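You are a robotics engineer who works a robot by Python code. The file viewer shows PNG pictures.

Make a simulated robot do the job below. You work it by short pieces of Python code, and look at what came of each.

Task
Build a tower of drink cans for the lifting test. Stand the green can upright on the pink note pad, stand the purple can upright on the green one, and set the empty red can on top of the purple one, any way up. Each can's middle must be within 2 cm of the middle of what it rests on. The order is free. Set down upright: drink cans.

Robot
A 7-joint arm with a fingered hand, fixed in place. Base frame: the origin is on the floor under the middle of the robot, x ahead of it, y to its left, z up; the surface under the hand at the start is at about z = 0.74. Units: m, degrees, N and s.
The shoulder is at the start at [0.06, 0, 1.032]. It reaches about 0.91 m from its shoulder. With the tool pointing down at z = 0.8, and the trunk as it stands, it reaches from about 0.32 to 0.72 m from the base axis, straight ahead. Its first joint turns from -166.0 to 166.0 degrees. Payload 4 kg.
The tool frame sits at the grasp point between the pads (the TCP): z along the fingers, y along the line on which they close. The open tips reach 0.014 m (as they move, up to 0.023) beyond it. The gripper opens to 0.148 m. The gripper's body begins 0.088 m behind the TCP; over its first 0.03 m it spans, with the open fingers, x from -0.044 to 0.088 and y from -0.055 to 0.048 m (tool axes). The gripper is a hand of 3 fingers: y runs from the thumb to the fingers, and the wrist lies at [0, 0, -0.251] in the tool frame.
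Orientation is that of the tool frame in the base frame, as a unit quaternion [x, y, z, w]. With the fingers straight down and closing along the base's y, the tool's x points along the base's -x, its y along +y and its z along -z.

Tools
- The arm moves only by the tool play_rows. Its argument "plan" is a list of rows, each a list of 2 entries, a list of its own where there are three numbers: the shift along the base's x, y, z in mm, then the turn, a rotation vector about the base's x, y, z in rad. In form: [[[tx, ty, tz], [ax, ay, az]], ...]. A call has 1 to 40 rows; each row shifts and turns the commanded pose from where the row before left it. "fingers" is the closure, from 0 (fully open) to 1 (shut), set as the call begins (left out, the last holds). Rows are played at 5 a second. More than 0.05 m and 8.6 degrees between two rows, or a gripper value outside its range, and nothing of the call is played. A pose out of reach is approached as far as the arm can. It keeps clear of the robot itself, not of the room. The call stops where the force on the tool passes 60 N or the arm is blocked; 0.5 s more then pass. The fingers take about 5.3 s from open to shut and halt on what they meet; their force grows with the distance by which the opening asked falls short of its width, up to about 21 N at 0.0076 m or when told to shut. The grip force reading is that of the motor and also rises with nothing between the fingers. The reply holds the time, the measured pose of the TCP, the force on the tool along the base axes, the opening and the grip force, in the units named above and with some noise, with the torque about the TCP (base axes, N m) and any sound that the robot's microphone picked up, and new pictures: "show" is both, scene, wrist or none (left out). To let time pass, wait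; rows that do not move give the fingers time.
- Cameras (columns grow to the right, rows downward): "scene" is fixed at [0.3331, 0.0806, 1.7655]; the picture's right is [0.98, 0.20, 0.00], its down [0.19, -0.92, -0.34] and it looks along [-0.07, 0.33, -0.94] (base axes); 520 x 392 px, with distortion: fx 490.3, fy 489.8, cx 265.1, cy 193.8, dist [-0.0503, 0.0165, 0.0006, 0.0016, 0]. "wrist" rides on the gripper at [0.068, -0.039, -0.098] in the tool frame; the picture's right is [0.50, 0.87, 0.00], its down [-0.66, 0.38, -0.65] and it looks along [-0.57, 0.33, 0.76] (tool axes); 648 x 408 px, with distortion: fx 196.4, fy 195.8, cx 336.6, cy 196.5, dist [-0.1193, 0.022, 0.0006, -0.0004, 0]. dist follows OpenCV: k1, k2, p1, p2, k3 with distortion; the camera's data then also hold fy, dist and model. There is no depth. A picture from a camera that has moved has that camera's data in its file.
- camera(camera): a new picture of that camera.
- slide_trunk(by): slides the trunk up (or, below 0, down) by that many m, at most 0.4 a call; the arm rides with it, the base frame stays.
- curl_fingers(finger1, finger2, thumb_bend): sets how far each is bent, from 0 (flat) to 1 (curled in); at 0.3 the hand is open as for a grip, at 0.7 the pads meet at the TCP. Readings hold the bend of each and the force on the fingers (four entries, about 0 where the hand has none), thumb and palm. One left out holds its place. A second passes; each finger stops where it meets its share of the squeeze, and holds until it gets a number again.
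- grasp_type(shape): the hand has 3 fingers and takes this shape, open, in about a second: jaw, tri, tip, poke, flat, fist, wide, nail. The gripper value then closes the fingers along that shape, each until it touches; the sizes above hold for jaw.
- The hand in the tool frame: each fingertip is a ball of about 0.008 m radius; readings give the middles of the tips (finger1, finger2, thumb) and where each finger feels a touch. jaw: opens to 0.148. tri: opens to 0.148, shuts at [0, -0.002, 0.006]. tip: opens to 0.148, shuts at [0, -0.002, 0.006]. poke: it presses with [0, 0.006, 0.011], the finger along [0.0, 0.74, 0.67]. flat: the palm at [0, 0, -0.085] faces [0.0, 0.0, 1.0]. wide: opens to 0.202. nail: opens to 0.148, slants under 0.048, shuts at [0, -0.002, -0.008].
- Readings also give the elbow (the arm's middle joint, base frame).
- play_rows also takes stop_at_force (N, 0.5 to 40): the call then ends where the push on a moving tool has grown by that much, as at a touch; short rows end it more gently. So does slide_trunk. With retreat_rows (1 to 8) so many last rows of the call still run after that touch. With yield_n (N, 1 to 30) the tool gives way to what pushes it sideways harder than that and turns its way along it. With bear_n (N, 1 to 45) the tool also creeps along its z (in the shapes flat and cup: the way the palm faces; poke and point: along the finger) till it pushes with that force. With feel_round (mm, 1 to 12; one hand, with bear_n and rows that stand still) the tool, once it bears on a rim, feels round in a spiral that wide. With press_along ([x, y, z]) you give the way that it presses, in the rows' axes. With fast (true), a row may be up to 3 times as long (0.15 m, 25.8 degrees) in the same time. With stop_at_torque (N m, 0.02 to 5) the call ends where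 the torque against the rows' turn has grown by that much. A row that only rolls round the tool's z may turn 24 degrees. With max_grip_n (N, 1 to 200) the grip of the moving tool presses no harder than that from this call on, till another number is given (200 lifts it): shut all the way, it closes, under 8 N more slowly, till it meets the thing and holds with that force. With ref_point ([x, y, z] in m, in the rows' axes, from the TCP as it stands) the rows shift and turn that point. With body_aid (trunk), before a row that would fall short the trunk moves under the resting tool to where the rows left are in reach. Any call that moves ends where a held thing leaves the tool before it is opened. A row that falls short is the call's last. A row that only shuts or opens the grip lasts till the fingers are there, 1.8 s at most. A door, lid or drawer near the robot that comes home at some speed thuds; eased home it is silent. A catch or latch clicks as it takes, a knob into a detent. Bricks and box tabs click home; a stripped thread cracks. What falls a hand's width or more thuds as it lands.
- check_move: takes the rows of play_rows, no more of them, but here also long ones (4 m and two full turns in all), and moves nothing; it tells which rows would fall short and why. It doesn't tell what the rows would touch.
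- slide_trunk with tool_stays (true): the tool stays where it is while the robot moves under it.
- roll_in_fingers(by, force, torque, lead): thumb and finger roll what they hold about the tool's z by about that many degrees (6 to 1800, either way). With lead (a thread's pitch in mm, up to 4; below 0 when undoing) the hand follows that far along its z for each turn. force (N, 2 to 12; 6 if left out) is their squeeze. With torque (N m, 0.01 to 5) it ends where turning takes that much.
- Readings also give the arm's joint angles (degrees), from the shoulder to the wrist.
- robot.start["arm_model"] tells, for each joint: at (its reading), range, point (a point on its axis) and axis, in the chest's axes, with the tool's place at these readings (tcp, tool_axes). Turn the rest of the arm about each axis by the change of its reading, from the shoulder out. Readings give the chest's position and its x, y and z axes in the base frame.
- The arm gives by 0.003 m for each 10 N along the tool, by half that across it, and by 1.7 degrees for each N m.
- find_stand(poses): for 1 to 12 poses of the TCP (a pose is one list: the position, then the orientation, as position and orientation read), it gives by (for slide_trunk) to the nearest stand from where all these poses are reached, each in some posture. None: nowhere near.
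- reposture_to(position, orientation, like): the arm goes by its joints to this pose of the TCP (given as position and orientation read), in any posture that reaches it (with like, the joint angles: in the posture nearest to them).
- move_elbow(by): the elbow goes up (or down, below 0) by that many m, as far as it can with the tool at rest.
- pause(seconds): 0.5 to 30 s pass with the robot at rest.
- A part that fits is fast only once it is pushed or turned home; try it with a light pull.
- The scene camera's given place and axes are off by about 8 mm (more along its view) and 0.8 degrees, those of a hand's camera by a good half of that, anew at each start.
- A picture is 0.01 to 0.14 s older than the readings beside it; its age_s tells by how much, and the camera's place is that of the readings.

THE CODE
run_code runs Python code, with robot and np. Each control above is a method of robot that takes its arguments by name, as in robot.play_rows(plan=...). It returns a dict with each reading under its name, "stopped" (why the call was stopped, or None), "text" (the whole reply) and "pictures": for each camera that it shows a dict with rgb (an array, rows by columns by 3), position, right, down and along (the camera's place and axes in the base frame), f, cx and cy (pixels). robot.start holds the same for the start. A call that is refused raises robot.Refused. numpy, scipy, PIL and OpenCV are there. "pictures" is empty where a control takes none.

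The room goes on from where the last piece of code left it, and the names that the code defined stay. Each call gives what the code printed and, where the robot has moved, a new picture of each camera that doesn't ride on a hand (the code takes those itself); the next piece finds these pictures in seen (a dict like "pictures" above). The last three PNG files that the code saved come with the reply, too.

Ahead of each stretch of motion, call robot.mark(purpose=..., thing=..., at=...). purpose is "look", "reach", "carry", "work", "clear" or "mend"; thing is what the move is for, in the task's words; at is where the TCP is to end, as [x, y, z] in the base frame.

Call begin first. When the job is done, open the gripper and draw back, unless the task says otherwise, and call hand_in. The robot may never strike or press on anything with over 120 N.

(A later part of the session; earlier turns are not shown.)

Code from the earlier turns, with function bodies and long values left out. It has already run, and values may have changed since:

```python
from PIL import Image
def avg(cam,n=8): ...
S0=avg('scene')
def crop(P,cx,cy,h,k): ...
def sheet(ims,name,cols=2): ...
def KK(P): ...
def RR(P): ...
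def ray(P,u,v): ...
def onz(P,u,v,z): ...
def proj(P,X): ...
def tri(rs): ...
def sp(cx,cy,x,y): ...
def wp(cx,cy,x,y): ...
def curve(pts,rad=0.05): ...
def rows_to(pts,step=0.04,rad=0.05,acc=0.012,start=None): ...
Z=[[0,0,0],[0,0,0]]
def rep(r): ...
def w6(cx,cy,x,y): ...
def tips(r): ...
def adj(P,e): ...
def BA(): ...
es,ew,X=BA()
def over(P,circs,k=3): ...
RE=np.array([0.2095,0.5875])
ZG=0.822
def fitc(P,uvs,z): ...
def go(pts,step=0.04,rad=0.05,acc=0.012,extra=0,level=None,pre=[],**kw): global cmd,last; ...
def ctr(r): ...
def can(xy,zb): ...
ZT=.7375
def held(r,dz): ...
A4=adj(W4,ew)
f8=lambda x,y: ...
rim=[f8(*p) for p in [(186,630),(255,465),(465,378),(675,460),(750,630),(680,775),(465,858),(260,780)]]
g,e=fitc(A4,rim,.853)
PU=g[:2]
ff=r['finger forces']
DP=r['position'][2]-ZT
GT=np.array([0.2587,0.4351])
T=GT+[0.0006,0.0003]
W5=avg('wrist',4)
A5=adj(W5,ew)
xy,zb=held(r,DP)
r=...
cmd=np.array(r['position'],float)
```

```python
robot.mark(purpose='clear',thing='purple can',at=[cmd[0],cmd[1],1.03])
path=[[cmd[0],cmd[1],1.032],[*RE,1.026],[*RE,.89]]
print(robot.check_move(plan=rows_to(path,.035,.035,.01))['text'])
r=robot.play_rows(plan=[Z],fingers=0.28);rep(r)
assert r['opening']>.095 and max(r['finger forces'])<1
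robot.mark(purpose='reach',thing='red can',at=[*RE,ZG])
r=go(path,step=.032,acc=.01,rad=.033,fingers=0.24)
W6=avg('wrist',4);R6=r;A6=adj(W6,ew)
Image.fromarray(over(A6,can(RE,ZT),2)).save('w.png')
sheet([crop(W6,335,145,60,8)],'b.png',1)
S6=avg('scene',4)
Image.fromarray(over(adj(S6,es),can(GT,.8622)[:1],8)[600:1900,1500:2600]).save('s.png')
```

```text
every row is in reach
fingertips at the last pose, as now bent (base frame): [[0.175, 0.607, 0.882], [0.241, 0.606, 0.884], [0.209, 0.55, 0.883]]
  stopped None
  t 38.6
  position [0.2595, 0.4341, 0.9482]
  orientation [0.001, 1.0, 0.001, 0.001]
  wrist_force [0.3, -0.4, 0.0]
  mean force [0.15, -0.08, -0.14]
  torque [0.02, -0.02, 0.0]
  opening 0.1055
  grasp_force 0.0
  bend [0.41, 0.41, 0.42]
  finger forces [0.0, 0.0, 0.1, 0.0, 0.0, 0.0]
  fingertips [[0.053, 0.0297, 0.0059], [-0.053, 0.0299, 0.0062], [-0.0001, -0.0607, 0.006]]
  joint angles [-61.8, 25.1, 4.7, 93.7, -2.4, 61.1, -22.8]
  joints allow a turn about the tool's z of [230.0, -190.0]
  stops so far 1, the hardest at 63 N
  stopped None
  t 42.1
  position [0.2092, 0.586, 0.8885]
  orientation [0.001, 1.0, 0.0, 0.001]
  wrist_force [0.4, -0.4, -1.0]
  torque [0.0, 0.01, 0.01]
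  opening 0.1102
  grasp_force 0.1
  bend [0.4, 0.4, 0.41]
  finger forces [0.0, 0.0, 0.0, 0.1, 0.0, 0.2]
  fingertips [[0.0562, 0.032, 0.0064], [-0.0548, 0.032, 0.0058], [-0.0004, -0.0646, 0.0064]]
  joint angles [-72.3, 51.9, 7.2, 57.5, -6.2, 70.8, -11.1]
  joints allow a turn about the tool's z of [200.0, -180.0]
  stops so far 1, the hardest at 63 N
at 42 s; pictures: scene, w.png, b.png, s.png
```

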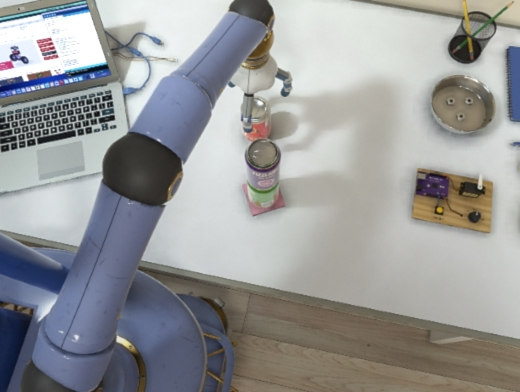

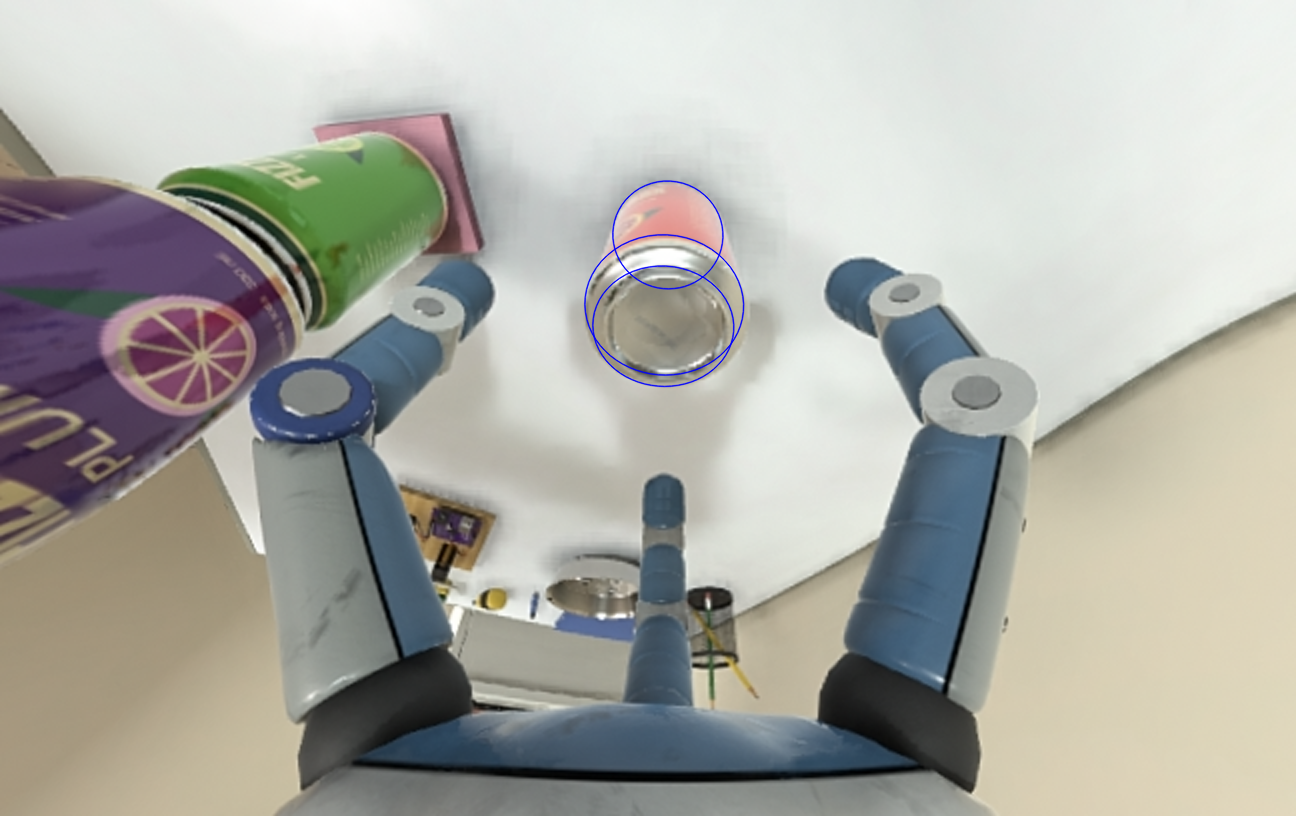

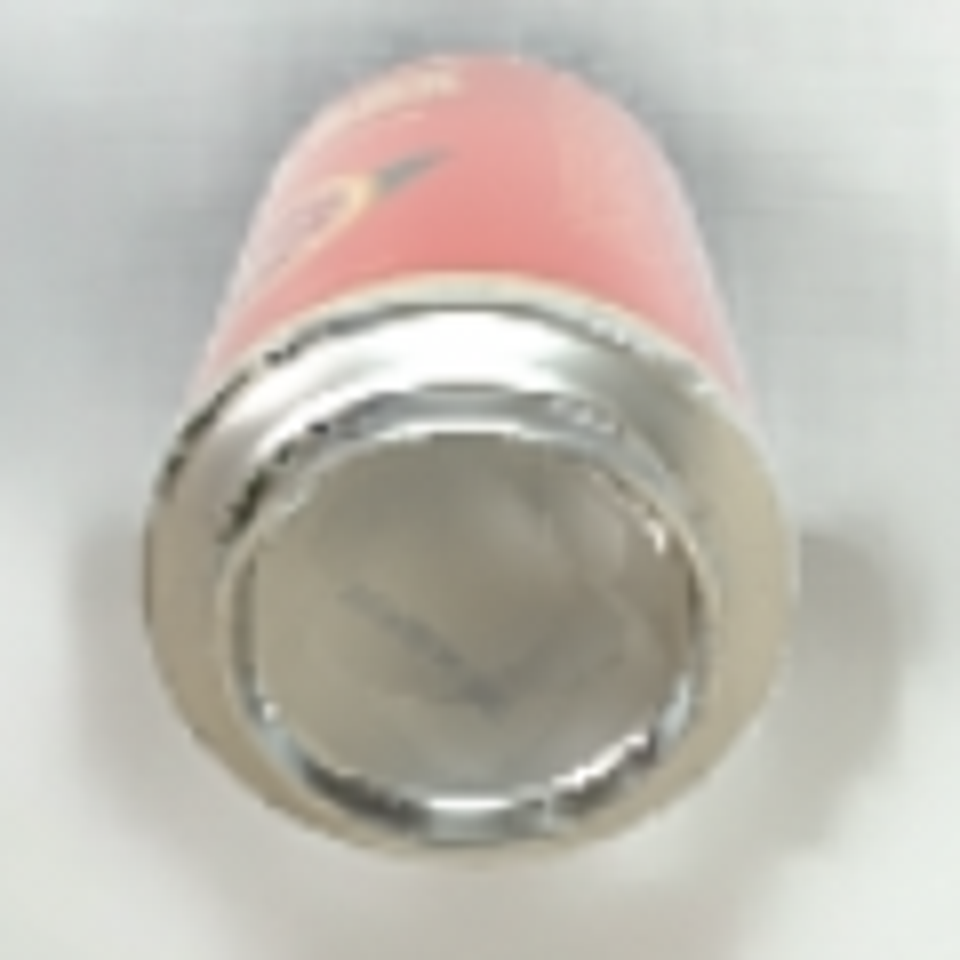

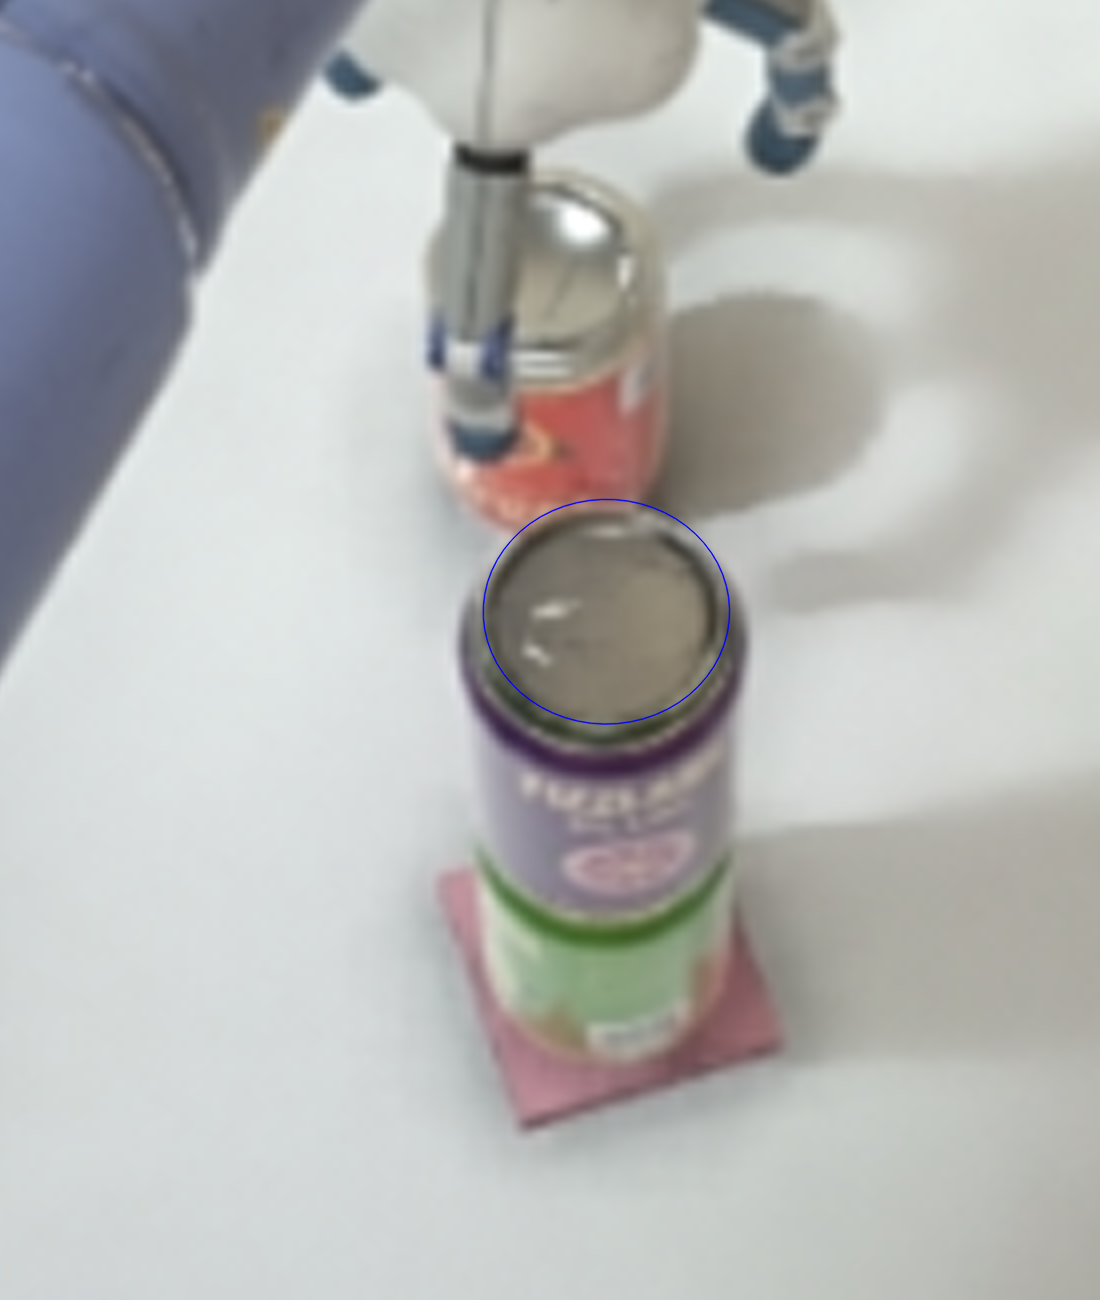

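```python
RT=RE+[0.0005,0.001]
robot.mark(purpose='reach',thing='red can',at=[*RT,ZG])
r=go([[*RT,ZG]],step=0.02,acc=0.008,fingers=0.38,stop_at_force=4,show='wrist')
Image.fromarray(over(adj(r['pictures']['wrist'],ew),can(RE,ZT),2)).save('w.png')
T=np.array([0.2595,0.4352])
M=RT+.3*(T-RT)
pathR=[[*RT,1.0],[*M,1.092],[*T,1.092],[*T,1.074]]
rw=rows_to(pathR,.036,[.05,.025,.016],.009)
print(robot.check_move(plan=rw+[[[0,0,70],[0,0,0]]])['text'])
P=cmd+np.cumsum([x[0] for x in rw],0)/1000
print(np.c_[P,np.linalg.norm(P[:,:2]-GT,axis=1)-.066,P[:,2]-.0845-.9775])
```

```text
stopped None
  t 45.3
  position [0.2097, 0.5872, 0.8207]
  orientation [0.001, 1.0, 0.001, 0.001]
  wrist_force [-0.6, 0.5, 1.2]
  torque [0.02, -0.02, -0.02]
  opening 0.0916
  grasp_force 0.1
  bend [0.45, 0.46, 0.45]
  finger forces [0.0, 0.0, 0.0, 0.0, 0.0, 0.1]
  fingertips [[0.0477, 0.0269, 0.005], [-0.0462, 0.0265, 0.0057], [0.0002, -0.0532, 0.0058]]
  joint angles [-72.2, 56.8, 7.1, 60.7, -6.8, 62.8, -10.7]
  joints allow a turn about the tool's z of [210.0, -180.0]
  stops so far 1, the hardest at 63 N
every row is in reach
fingertips at the last pose, as now bent (base frame): [[0.212, 0.462, 1.136], [0.305, 0.462, 1.137], [0.259, 0.381, 1.136]]
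[[ 0.21    0.5885  0.8274  0.0949 -0.2346]
 [ 0.21    0.5885  0.8416  0.0949 -0.2204]
 [ 0.21    0.5885  0.8649  0.0949 -0.1971]
 [ 0.21    0.5885  0.897   0.0949 -0.165 ]
 [ 0.21    0.5885  0.9327  0.0949 -0.1293]
 [ 0.2103  0.5877  0.9684  0.0941 -0.0936]
 [ 0.2122  0.5817  1.0035  0.0878 -0.0585]
 [ 0.216   0.5699  1.0369  0.0754 -0.0251]
 [ 0.2211  0.5542  1.0686  0.0589  0.0066]
 [ 0.2292  0.5291  1.0908  0.0325  0.0288]
 [ 0.2401  0.4952  1.092  -0.0031  0.03  ]
 [ 0.25    0.4646  1.092  -0.0352  0.03  ]
 [ 0.2571  0.4427  1.0906 -0.0582  0.0286]
 [ 0.2594  0.4354  1.0793 -0.0652  0.0173]
 [ 0.2595  0.4352  1.074  -0.0652  0.012 ]]
at 45 s; pictures: scene, w.png
```

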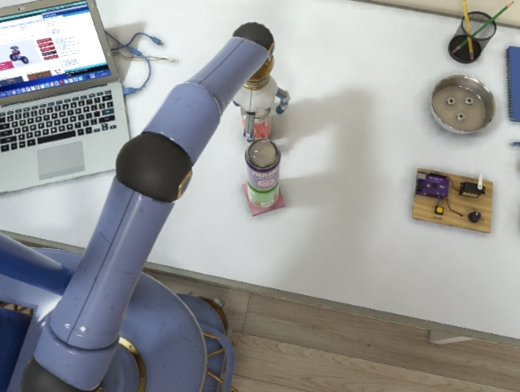

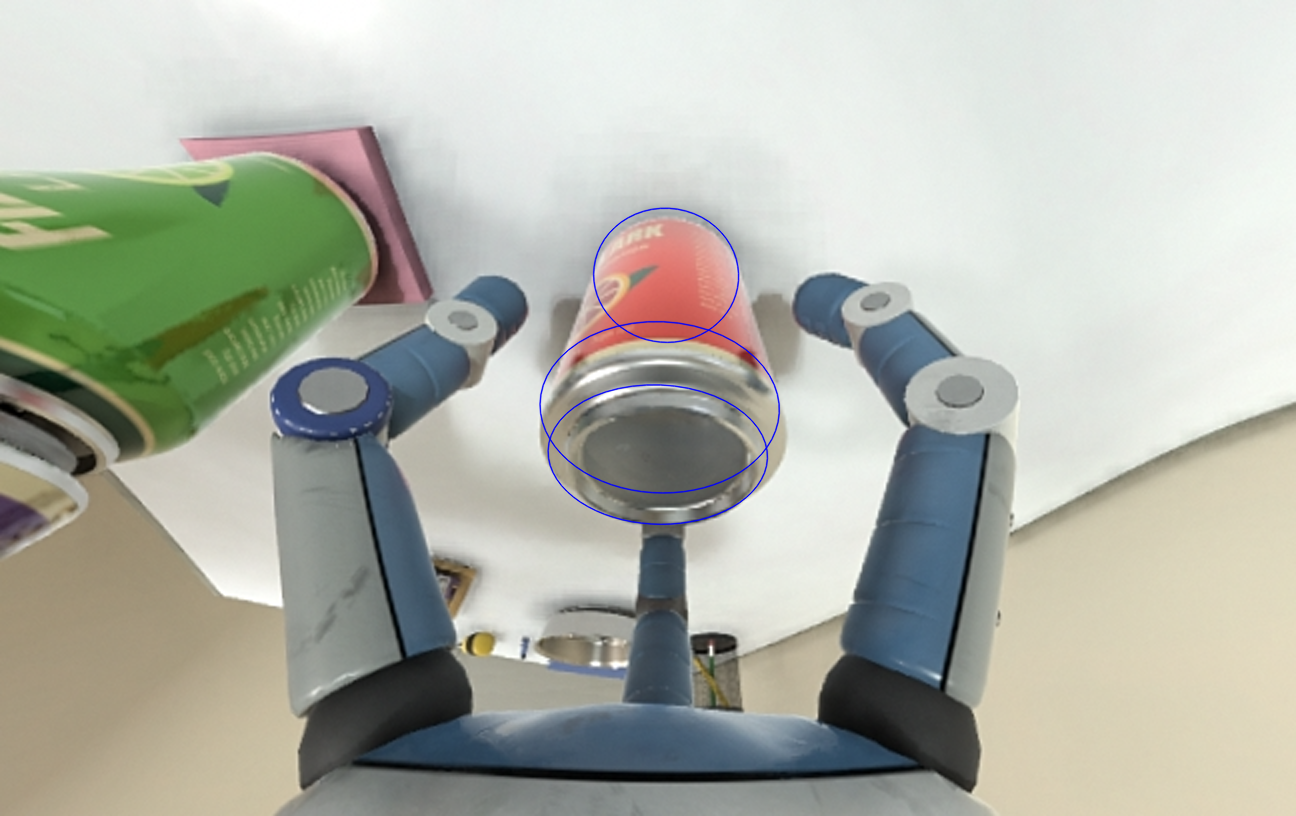

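```python
r=robot.play_rows(plan=[Z],fingers=1.0,max_grip_n=4,show='wrist');rep(r);print(ctr(r));RRd=r
Image.fromarray(over(adj(r['pictures']['wrist'],ew),can(RE,ZT),2)).save('w.png')
```

```text
stopped None
  t 47.2
  position [0.2094, 0.5873, 0.8206]
  orientation [0.001, 1.0, 0.001, 0.001]
  wrist_force [1.1, 0.0, -0.4]
  mean force [-0.01, 0.01, 0.12]
  torque [-0.01, 0.04, -0.01]
  opening 0.0617
  grasp_force 4.0
  bend [0.53, 0.54, 0.54]
  finger forces [3.6, 3.5, 0.1, 0.0, 3.6, 0.1]
  fingertips [[0.0347, 0.0197, 0.0052], [-0.0335, 0.0187, 0.0061], [0.0004, -0.0379, 0.0058]]
  touch [[0.0296, 0.0168, 0.0064], [-0.0282, 0.0172, 0.0061], [0.0003, -0.0328, 0.0068]]
  joint angles [-72.2, 56.8, 7.1, 60.6, -6.8, 62.8, -10.7]
  joints allow a turn about the tool's z of [210.0, -180.0]
  stops so far 1, the hardest at 63 N
[0.0009 0.0008 0.0387]
at 47 s; pictures: scene, w.png
```

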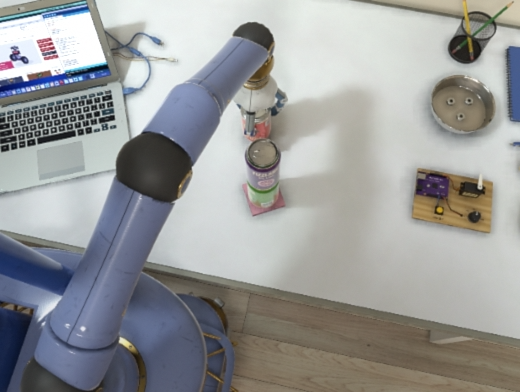

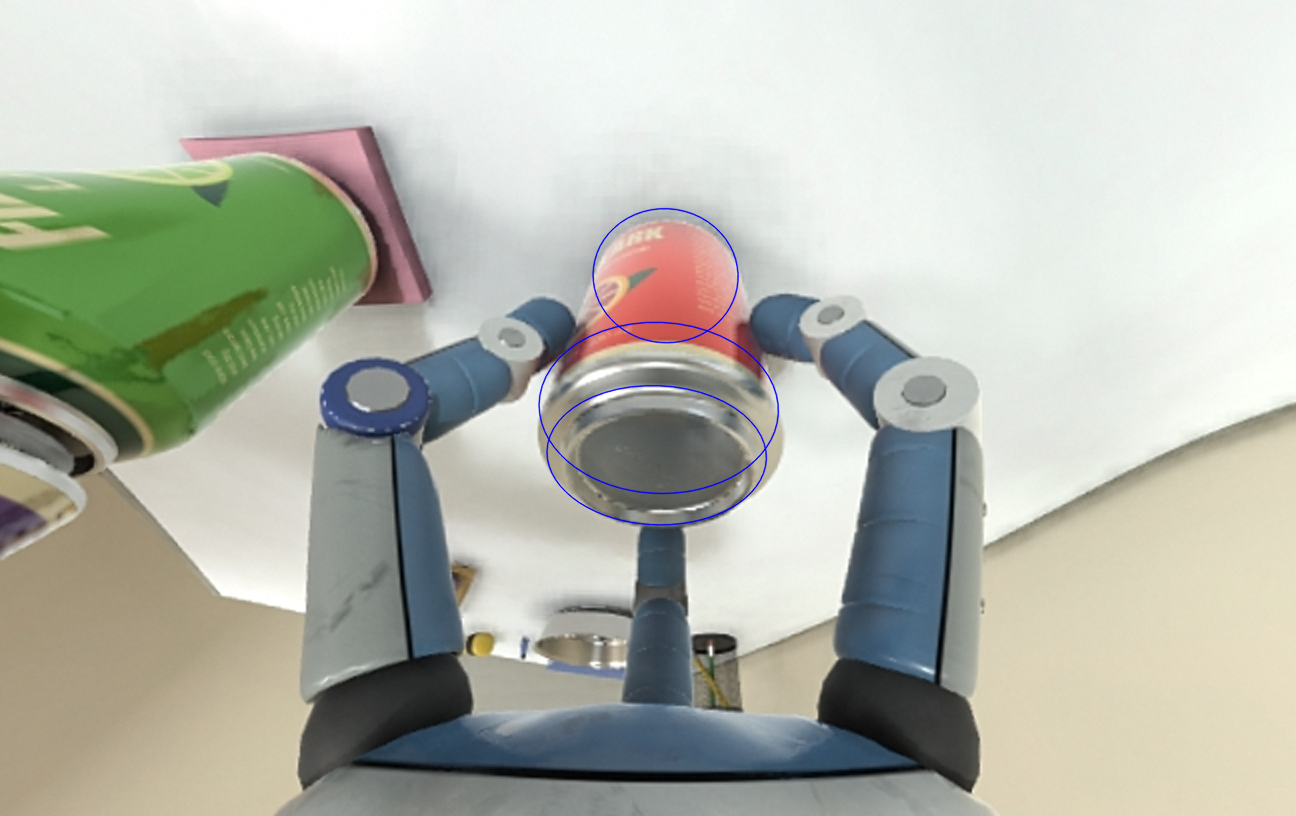

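```python
DR=r['position'][2]-ZT
robot.mark(purpose='carry',thing='red can',at=[*T,1.0607])
r=go(pathR,step=.036,rad=[.05,.025,.016],acc=.009);print(ctr(r))
W7=avg('wrist',4);A7=adj(W7,ew)
xy,zb=held(r,DR);print(xy,zb)
def ucan(xy,zb): return [(*xy,zb+.1152,.0235),(*xy,zb+.1057,.033),(*xy,zb+.0152,.033)]
Image.fromarray(over(A7,ucan(xy,zb)+can(GT,.8622)[1:2]+can(GT,.747)[1:]+[(*X['p%d'%i],.002) for i in (0,3)],6)[300:1650,1400:2600]).save('w.png')
sheet([crop(W7,335,115,50,10)],'b.png',1)
Image.fromarray(over(adj(avg('scene',3),es),[],8)[600:1900,1500:2600]).save('s.png')
```

```text
stopped None
  t 50.9
  position [0.2579, 0.4343, 1.0734]
  orientation [0.0, 1.0, 0.001, 0.001]
  wrist_force [-0.9, 0.1, 0.6]
  torque [0.0, 0.0, 0.01]
  opening 0.061
  grasp_force 3.7
  bend [0.53, 0.53, 0.54]
  finger forces [3.1, 3.6, 0.0, 0.0, 3.3, 0.1]
  fingertips [[0.0338, 0.0208, 0.0062], [-0.0335, 0.0187, 0.0061], [0.0004, -0.0379, 0.0058]]
  touch [[0.0289, 0.0169, 0.0053], [-0.0279, 0.0174, 0.0064], [0.0013, -0.0311, 0.0058]]
  joint angles [-61.6, 20.5, 5.6, 78.0, -2.1, 81.4, -22.9]
  joints allow a turn about the tool's z of [210.0, -160.0]
  stops so far 1, the hardest at 63 N
[0.0007 0.0008 0.0387]
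[0.2572 0.4351] 0.9903000292247062
at 51 s; pictures: scene, w.png, b.png, s.png
```

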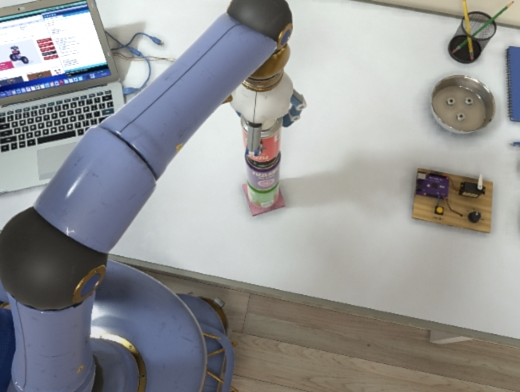

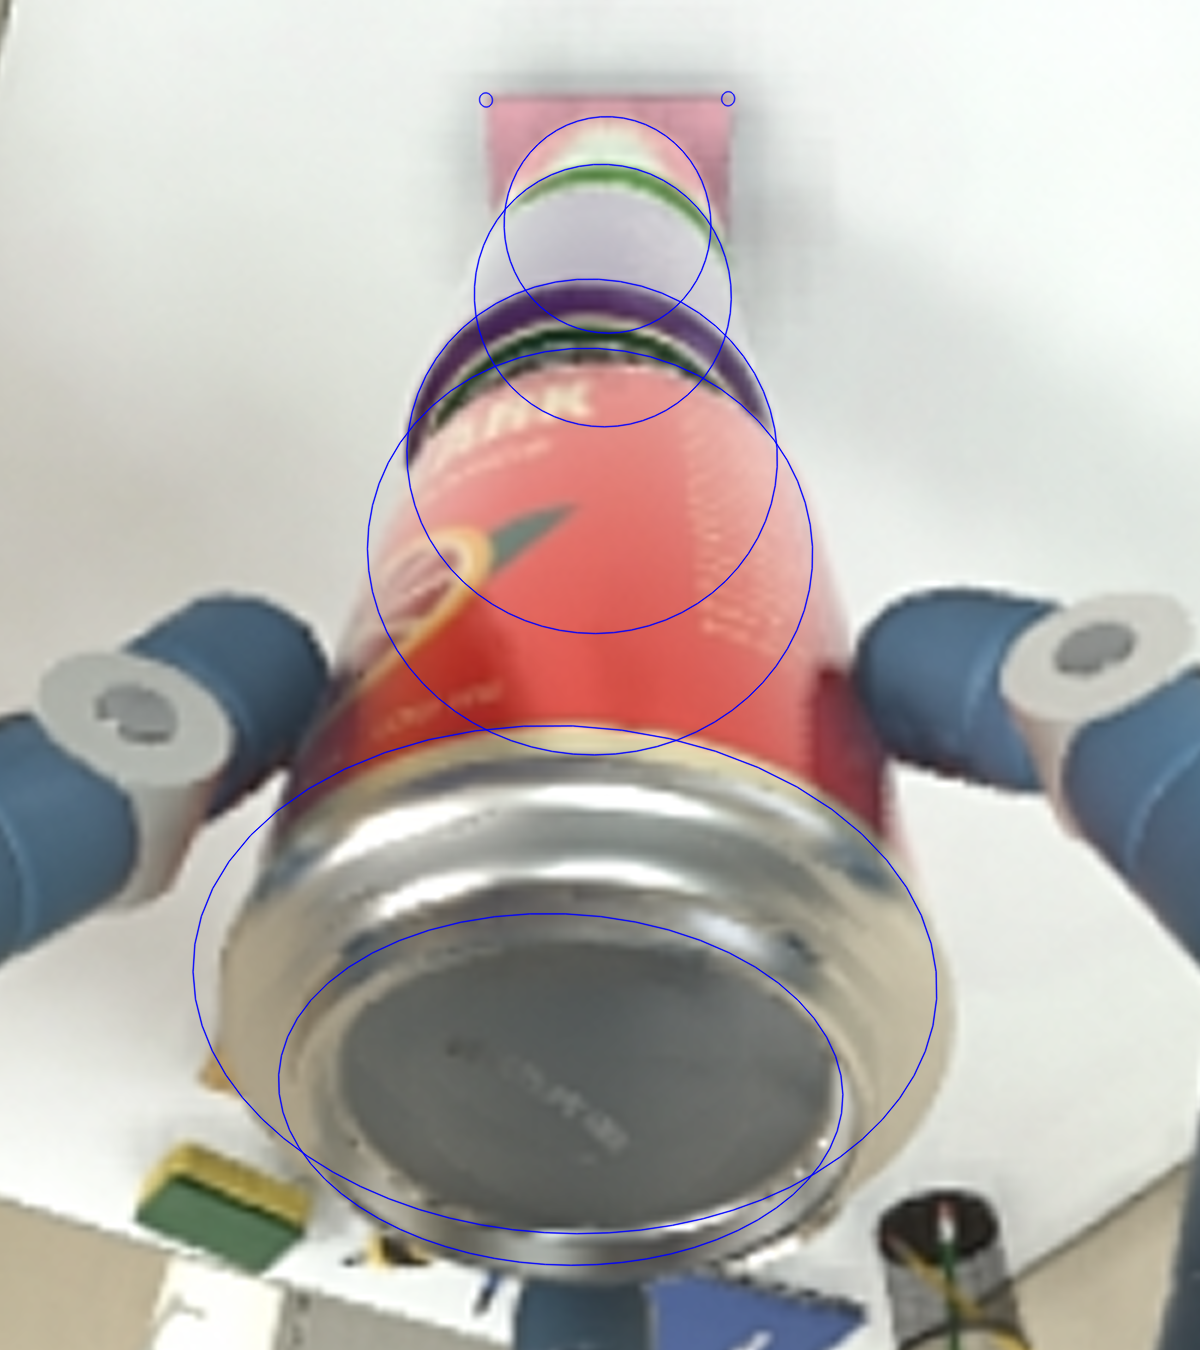

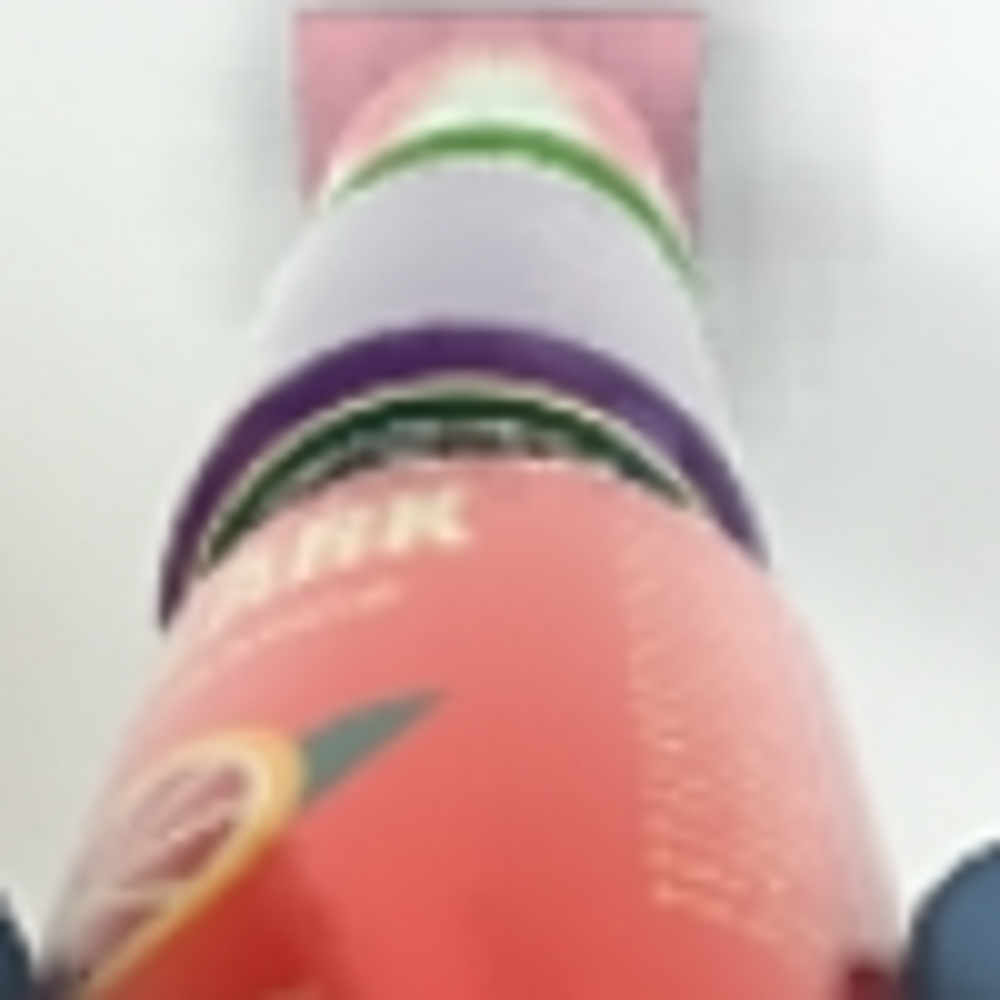

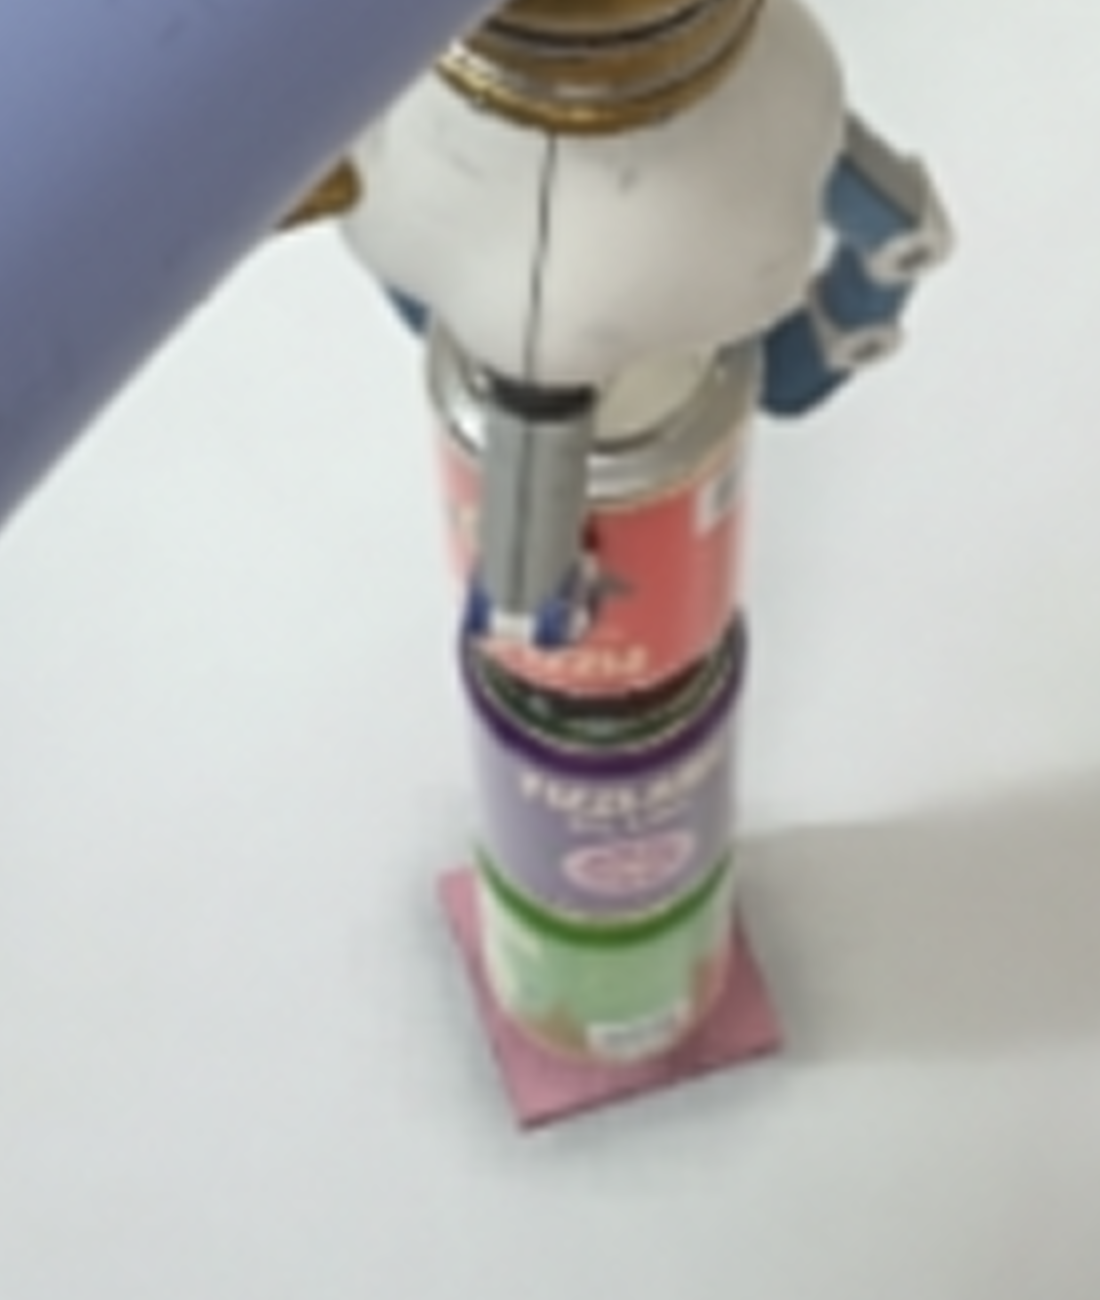

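```python
robot.mark(purpose='carry',thing='red can',at=[0.2595,0.4335,1.0607])
r=robot.play_rows(plan=[[[.3,-.7,-4.5],[0,0,0]],[[.3,-.7,-4],[0,0,0]]]+[[[0,0,-1.1],[0,0,0]]]*7,stop_at_force=2,show='wrist');rep(r);print(held(r,DR))
cmd=np.array(r['position'],float)
print(np.mean([robot.camera(camera='wrist').get('wrist_force',[np.nan]*3) for _ in range(6)],0))
Image.fromarray(r['pictures']['wrist']['rgb']).resize((1296,816),Image.LANCZOS).save('w.png')
Image.fromarray(over(adj(avg('scene',3),es),[],8)[600:1900,1500:2600]).save('s.png')
```

```text
stopped stopped in row 9: the force on the tool changed by as much as was asked; the commanded pose now lies on the row's line, as far along as the tool got
  t 53.1
  position [0.259, 0.4342, 1.0603]
  orientation [0.001, 1.0, 0.001, 0.001]
  wrist_force [0.5, 0.1, -0.3]
  torque [-0.03, 0.02, -0.01]
  opening 0.0611
  grasp_force 4.1
  bend [0.53, 0.53, 0.54]
  finger forces [4.0, 3.5, 0.1, 0.1, 3.9, 0.0]
  fingertips [[0.0343, 0.0196, 0.0059], [-0.0335, 0.0187, 0.0061], [0.0004, -0.0379, 0.0058]]
  touch [[0.0292, 0.0168, 0.0062], [-0.0286, 0.0175, 0.0056], [0.0004, -0.032, 0.0063]]
  joint angles [-61.3, 20.6, 5.6, 80.1, -2.1, 79.2, -23.0]
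  joints allow a turn about the tool's z of [210.0, -160.0]
  stops so far 1, the hardest at 63 N
  stopped in row 9 the force on the tool changed by as much as was asked; the commanded pose now lies on the row's line, as far along as the tool got
(array([0.2584, 0.4349]), np.float64(0.9772001102891166))
[nan nan nan]
at 53 s; pictures: scene, w.png, s.png
```

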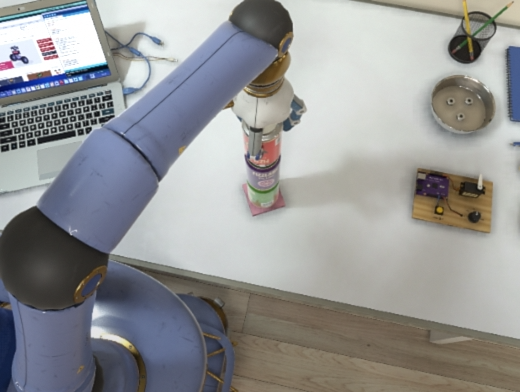

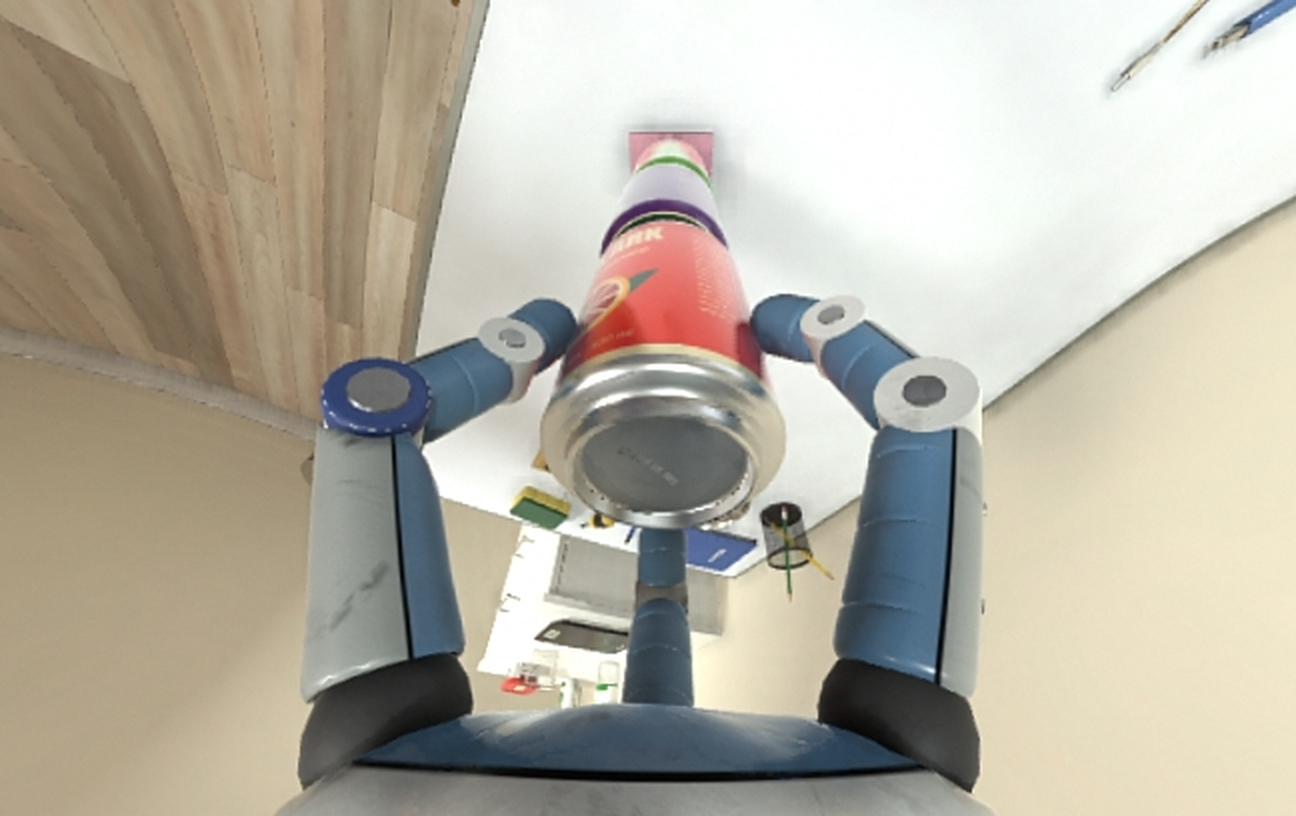

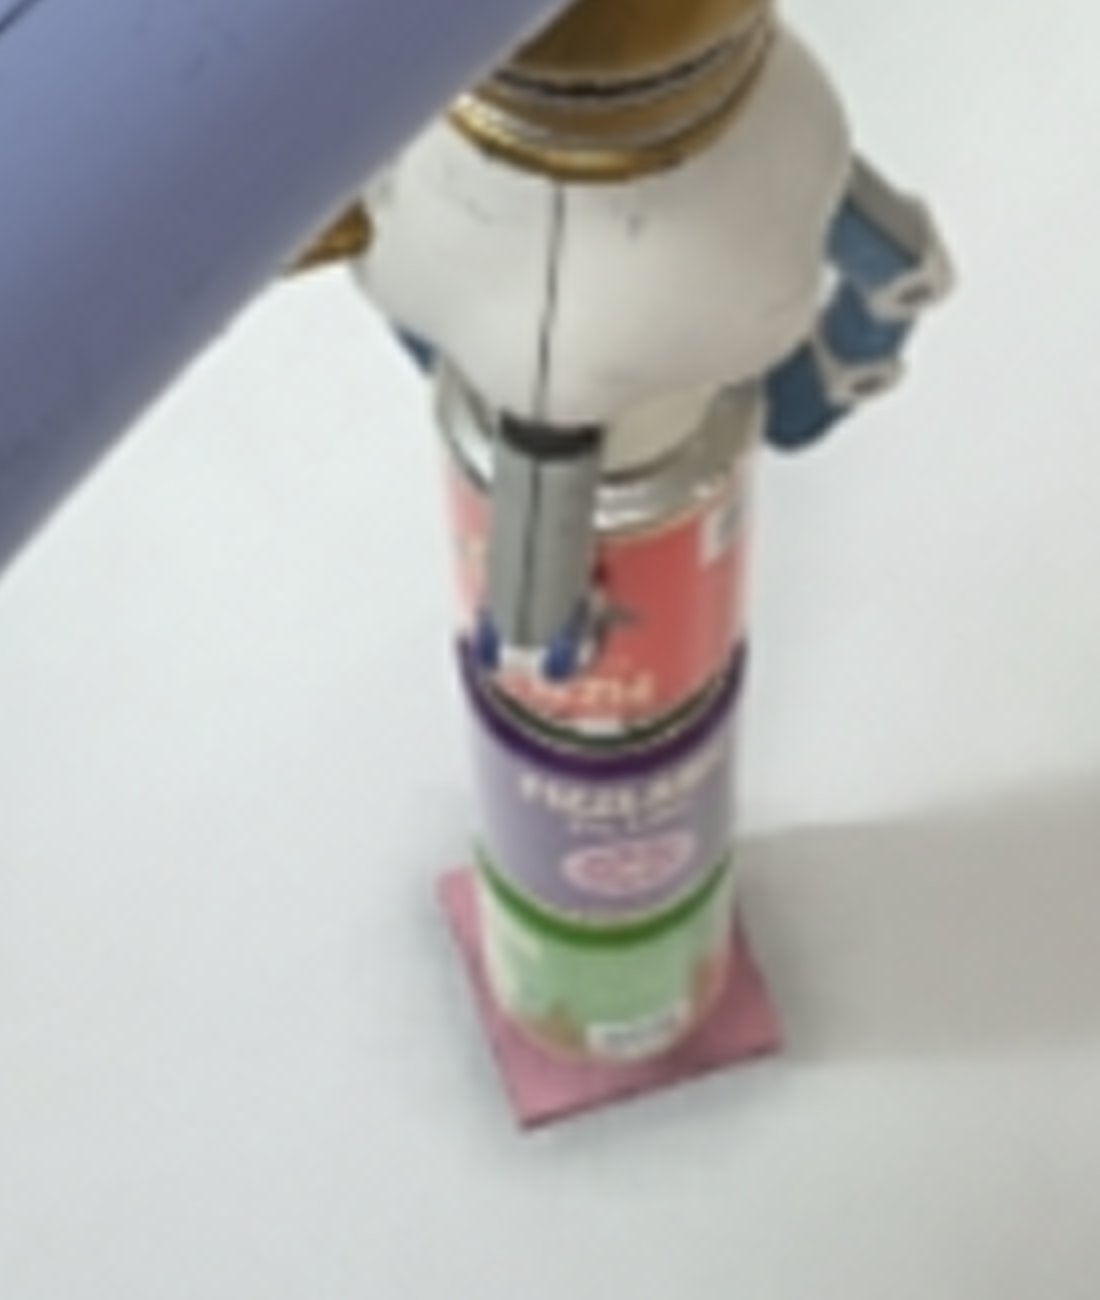

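```python
path=[[cmd[0],cmd[1],1.15],[0.12,0.42,1.155]]
ck=robot.check_move(plan=rows_to(path,.03,.03,.009))['text'];print(ck)
assert ck.startswith('every row')
robot.mark(purpose='clear',thing='red can',at=path[-1])
r=robot.play_rows(plan=[Z],fingers=0.28);rep(r)
assert r['opening']>.09 and max(r['finger forces'])<1
r=go(path,step=.03,rad=.03,acc=.009,fingers=0.0)
W8=avg('wrist',4);S8=avg('scene',4)
Image.fromarray(over(adj(W8,ew),ucan(GT,.9774)+can(GT,.8622)[1:]+can(GT,.747)[1:],4)[250:1450,900:1900]).save('w.png')
Image.fromarray(over(adj(S8,es),ucan(GT,.9774)[:2],8)[600:1900,1500:2600]).save('s.png')
Image.fromarray(np.vstack([S0['rgb'],S8['rgb']])).resize((1040,1568),Image.LANCZOS).save('a.png')
```

```text
every row is in reach
fingertips at the last pose, as now bent (base frame): [[0.086, 0.439, 1.148], [0.155, 0.438, 1.148], [0.121, 0.381, 1.148]]
  stopped None
  t 54.8
  position [0.259, 0.4342, 1.06]
  orientation [0.001, 1.0, 0.001, 0.001]
  wrist_force [0.4, 0.5, 0.7]
  mean force [0.1, -0.1, 0.36]
  torque [-0.01, 0.0, -0.05]
  opening 0.1051
  grasp_force 0.1
  bend [0.41, 0.42, 0.42]
  finger forces [0.1, 0.1, 0.0, 0.0, 0.1, 0.1]
  fingertips [[0.0535, 0.0309, 0.0065], [-0.0519, 0.03, 0.0052], [0.0003, -0.0612, 0.0068]]
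  joint angles [-61.3, 20.6, 5.6, 80.1, -2.1, 79.2, -23.0]
  joints allow a turn about the tool's z of [210.0, -160.0]
  stops so far 1, the hardest at 63 N
  stopped None
  t 57.8
  position [0.1224, 0.4216, 1.1538]
  orientation [0.0, 1.0, 0.0, 0.001]
  wrist_force [-0.4, -0.1, 0.2]
  torque [0.01, -0.01, 0.02]
  opening 0.1479
  grasp_force 0.0
  bend [0.3, 0.3, 0.3]
  finger forces [0.0, 0.0, 0.0, 0.1, 0.0, 0.0]
  fingertips [[0.0705, 0.0405, 0.0059], [-0.0712, 0.0417, 0.0063], [0.0006, -0.0827, 0.0058]]
  joint angles [-71.7, 11.6, 12.3, 76.3, -2.6, 92.3, -6.3]
  joints allow a turn about the tool's z of [180.0, -170.0]
  stops so far 1, the hardest at 63 N
at 58 s; pictures: scene, w.png, s.png, a.png
```

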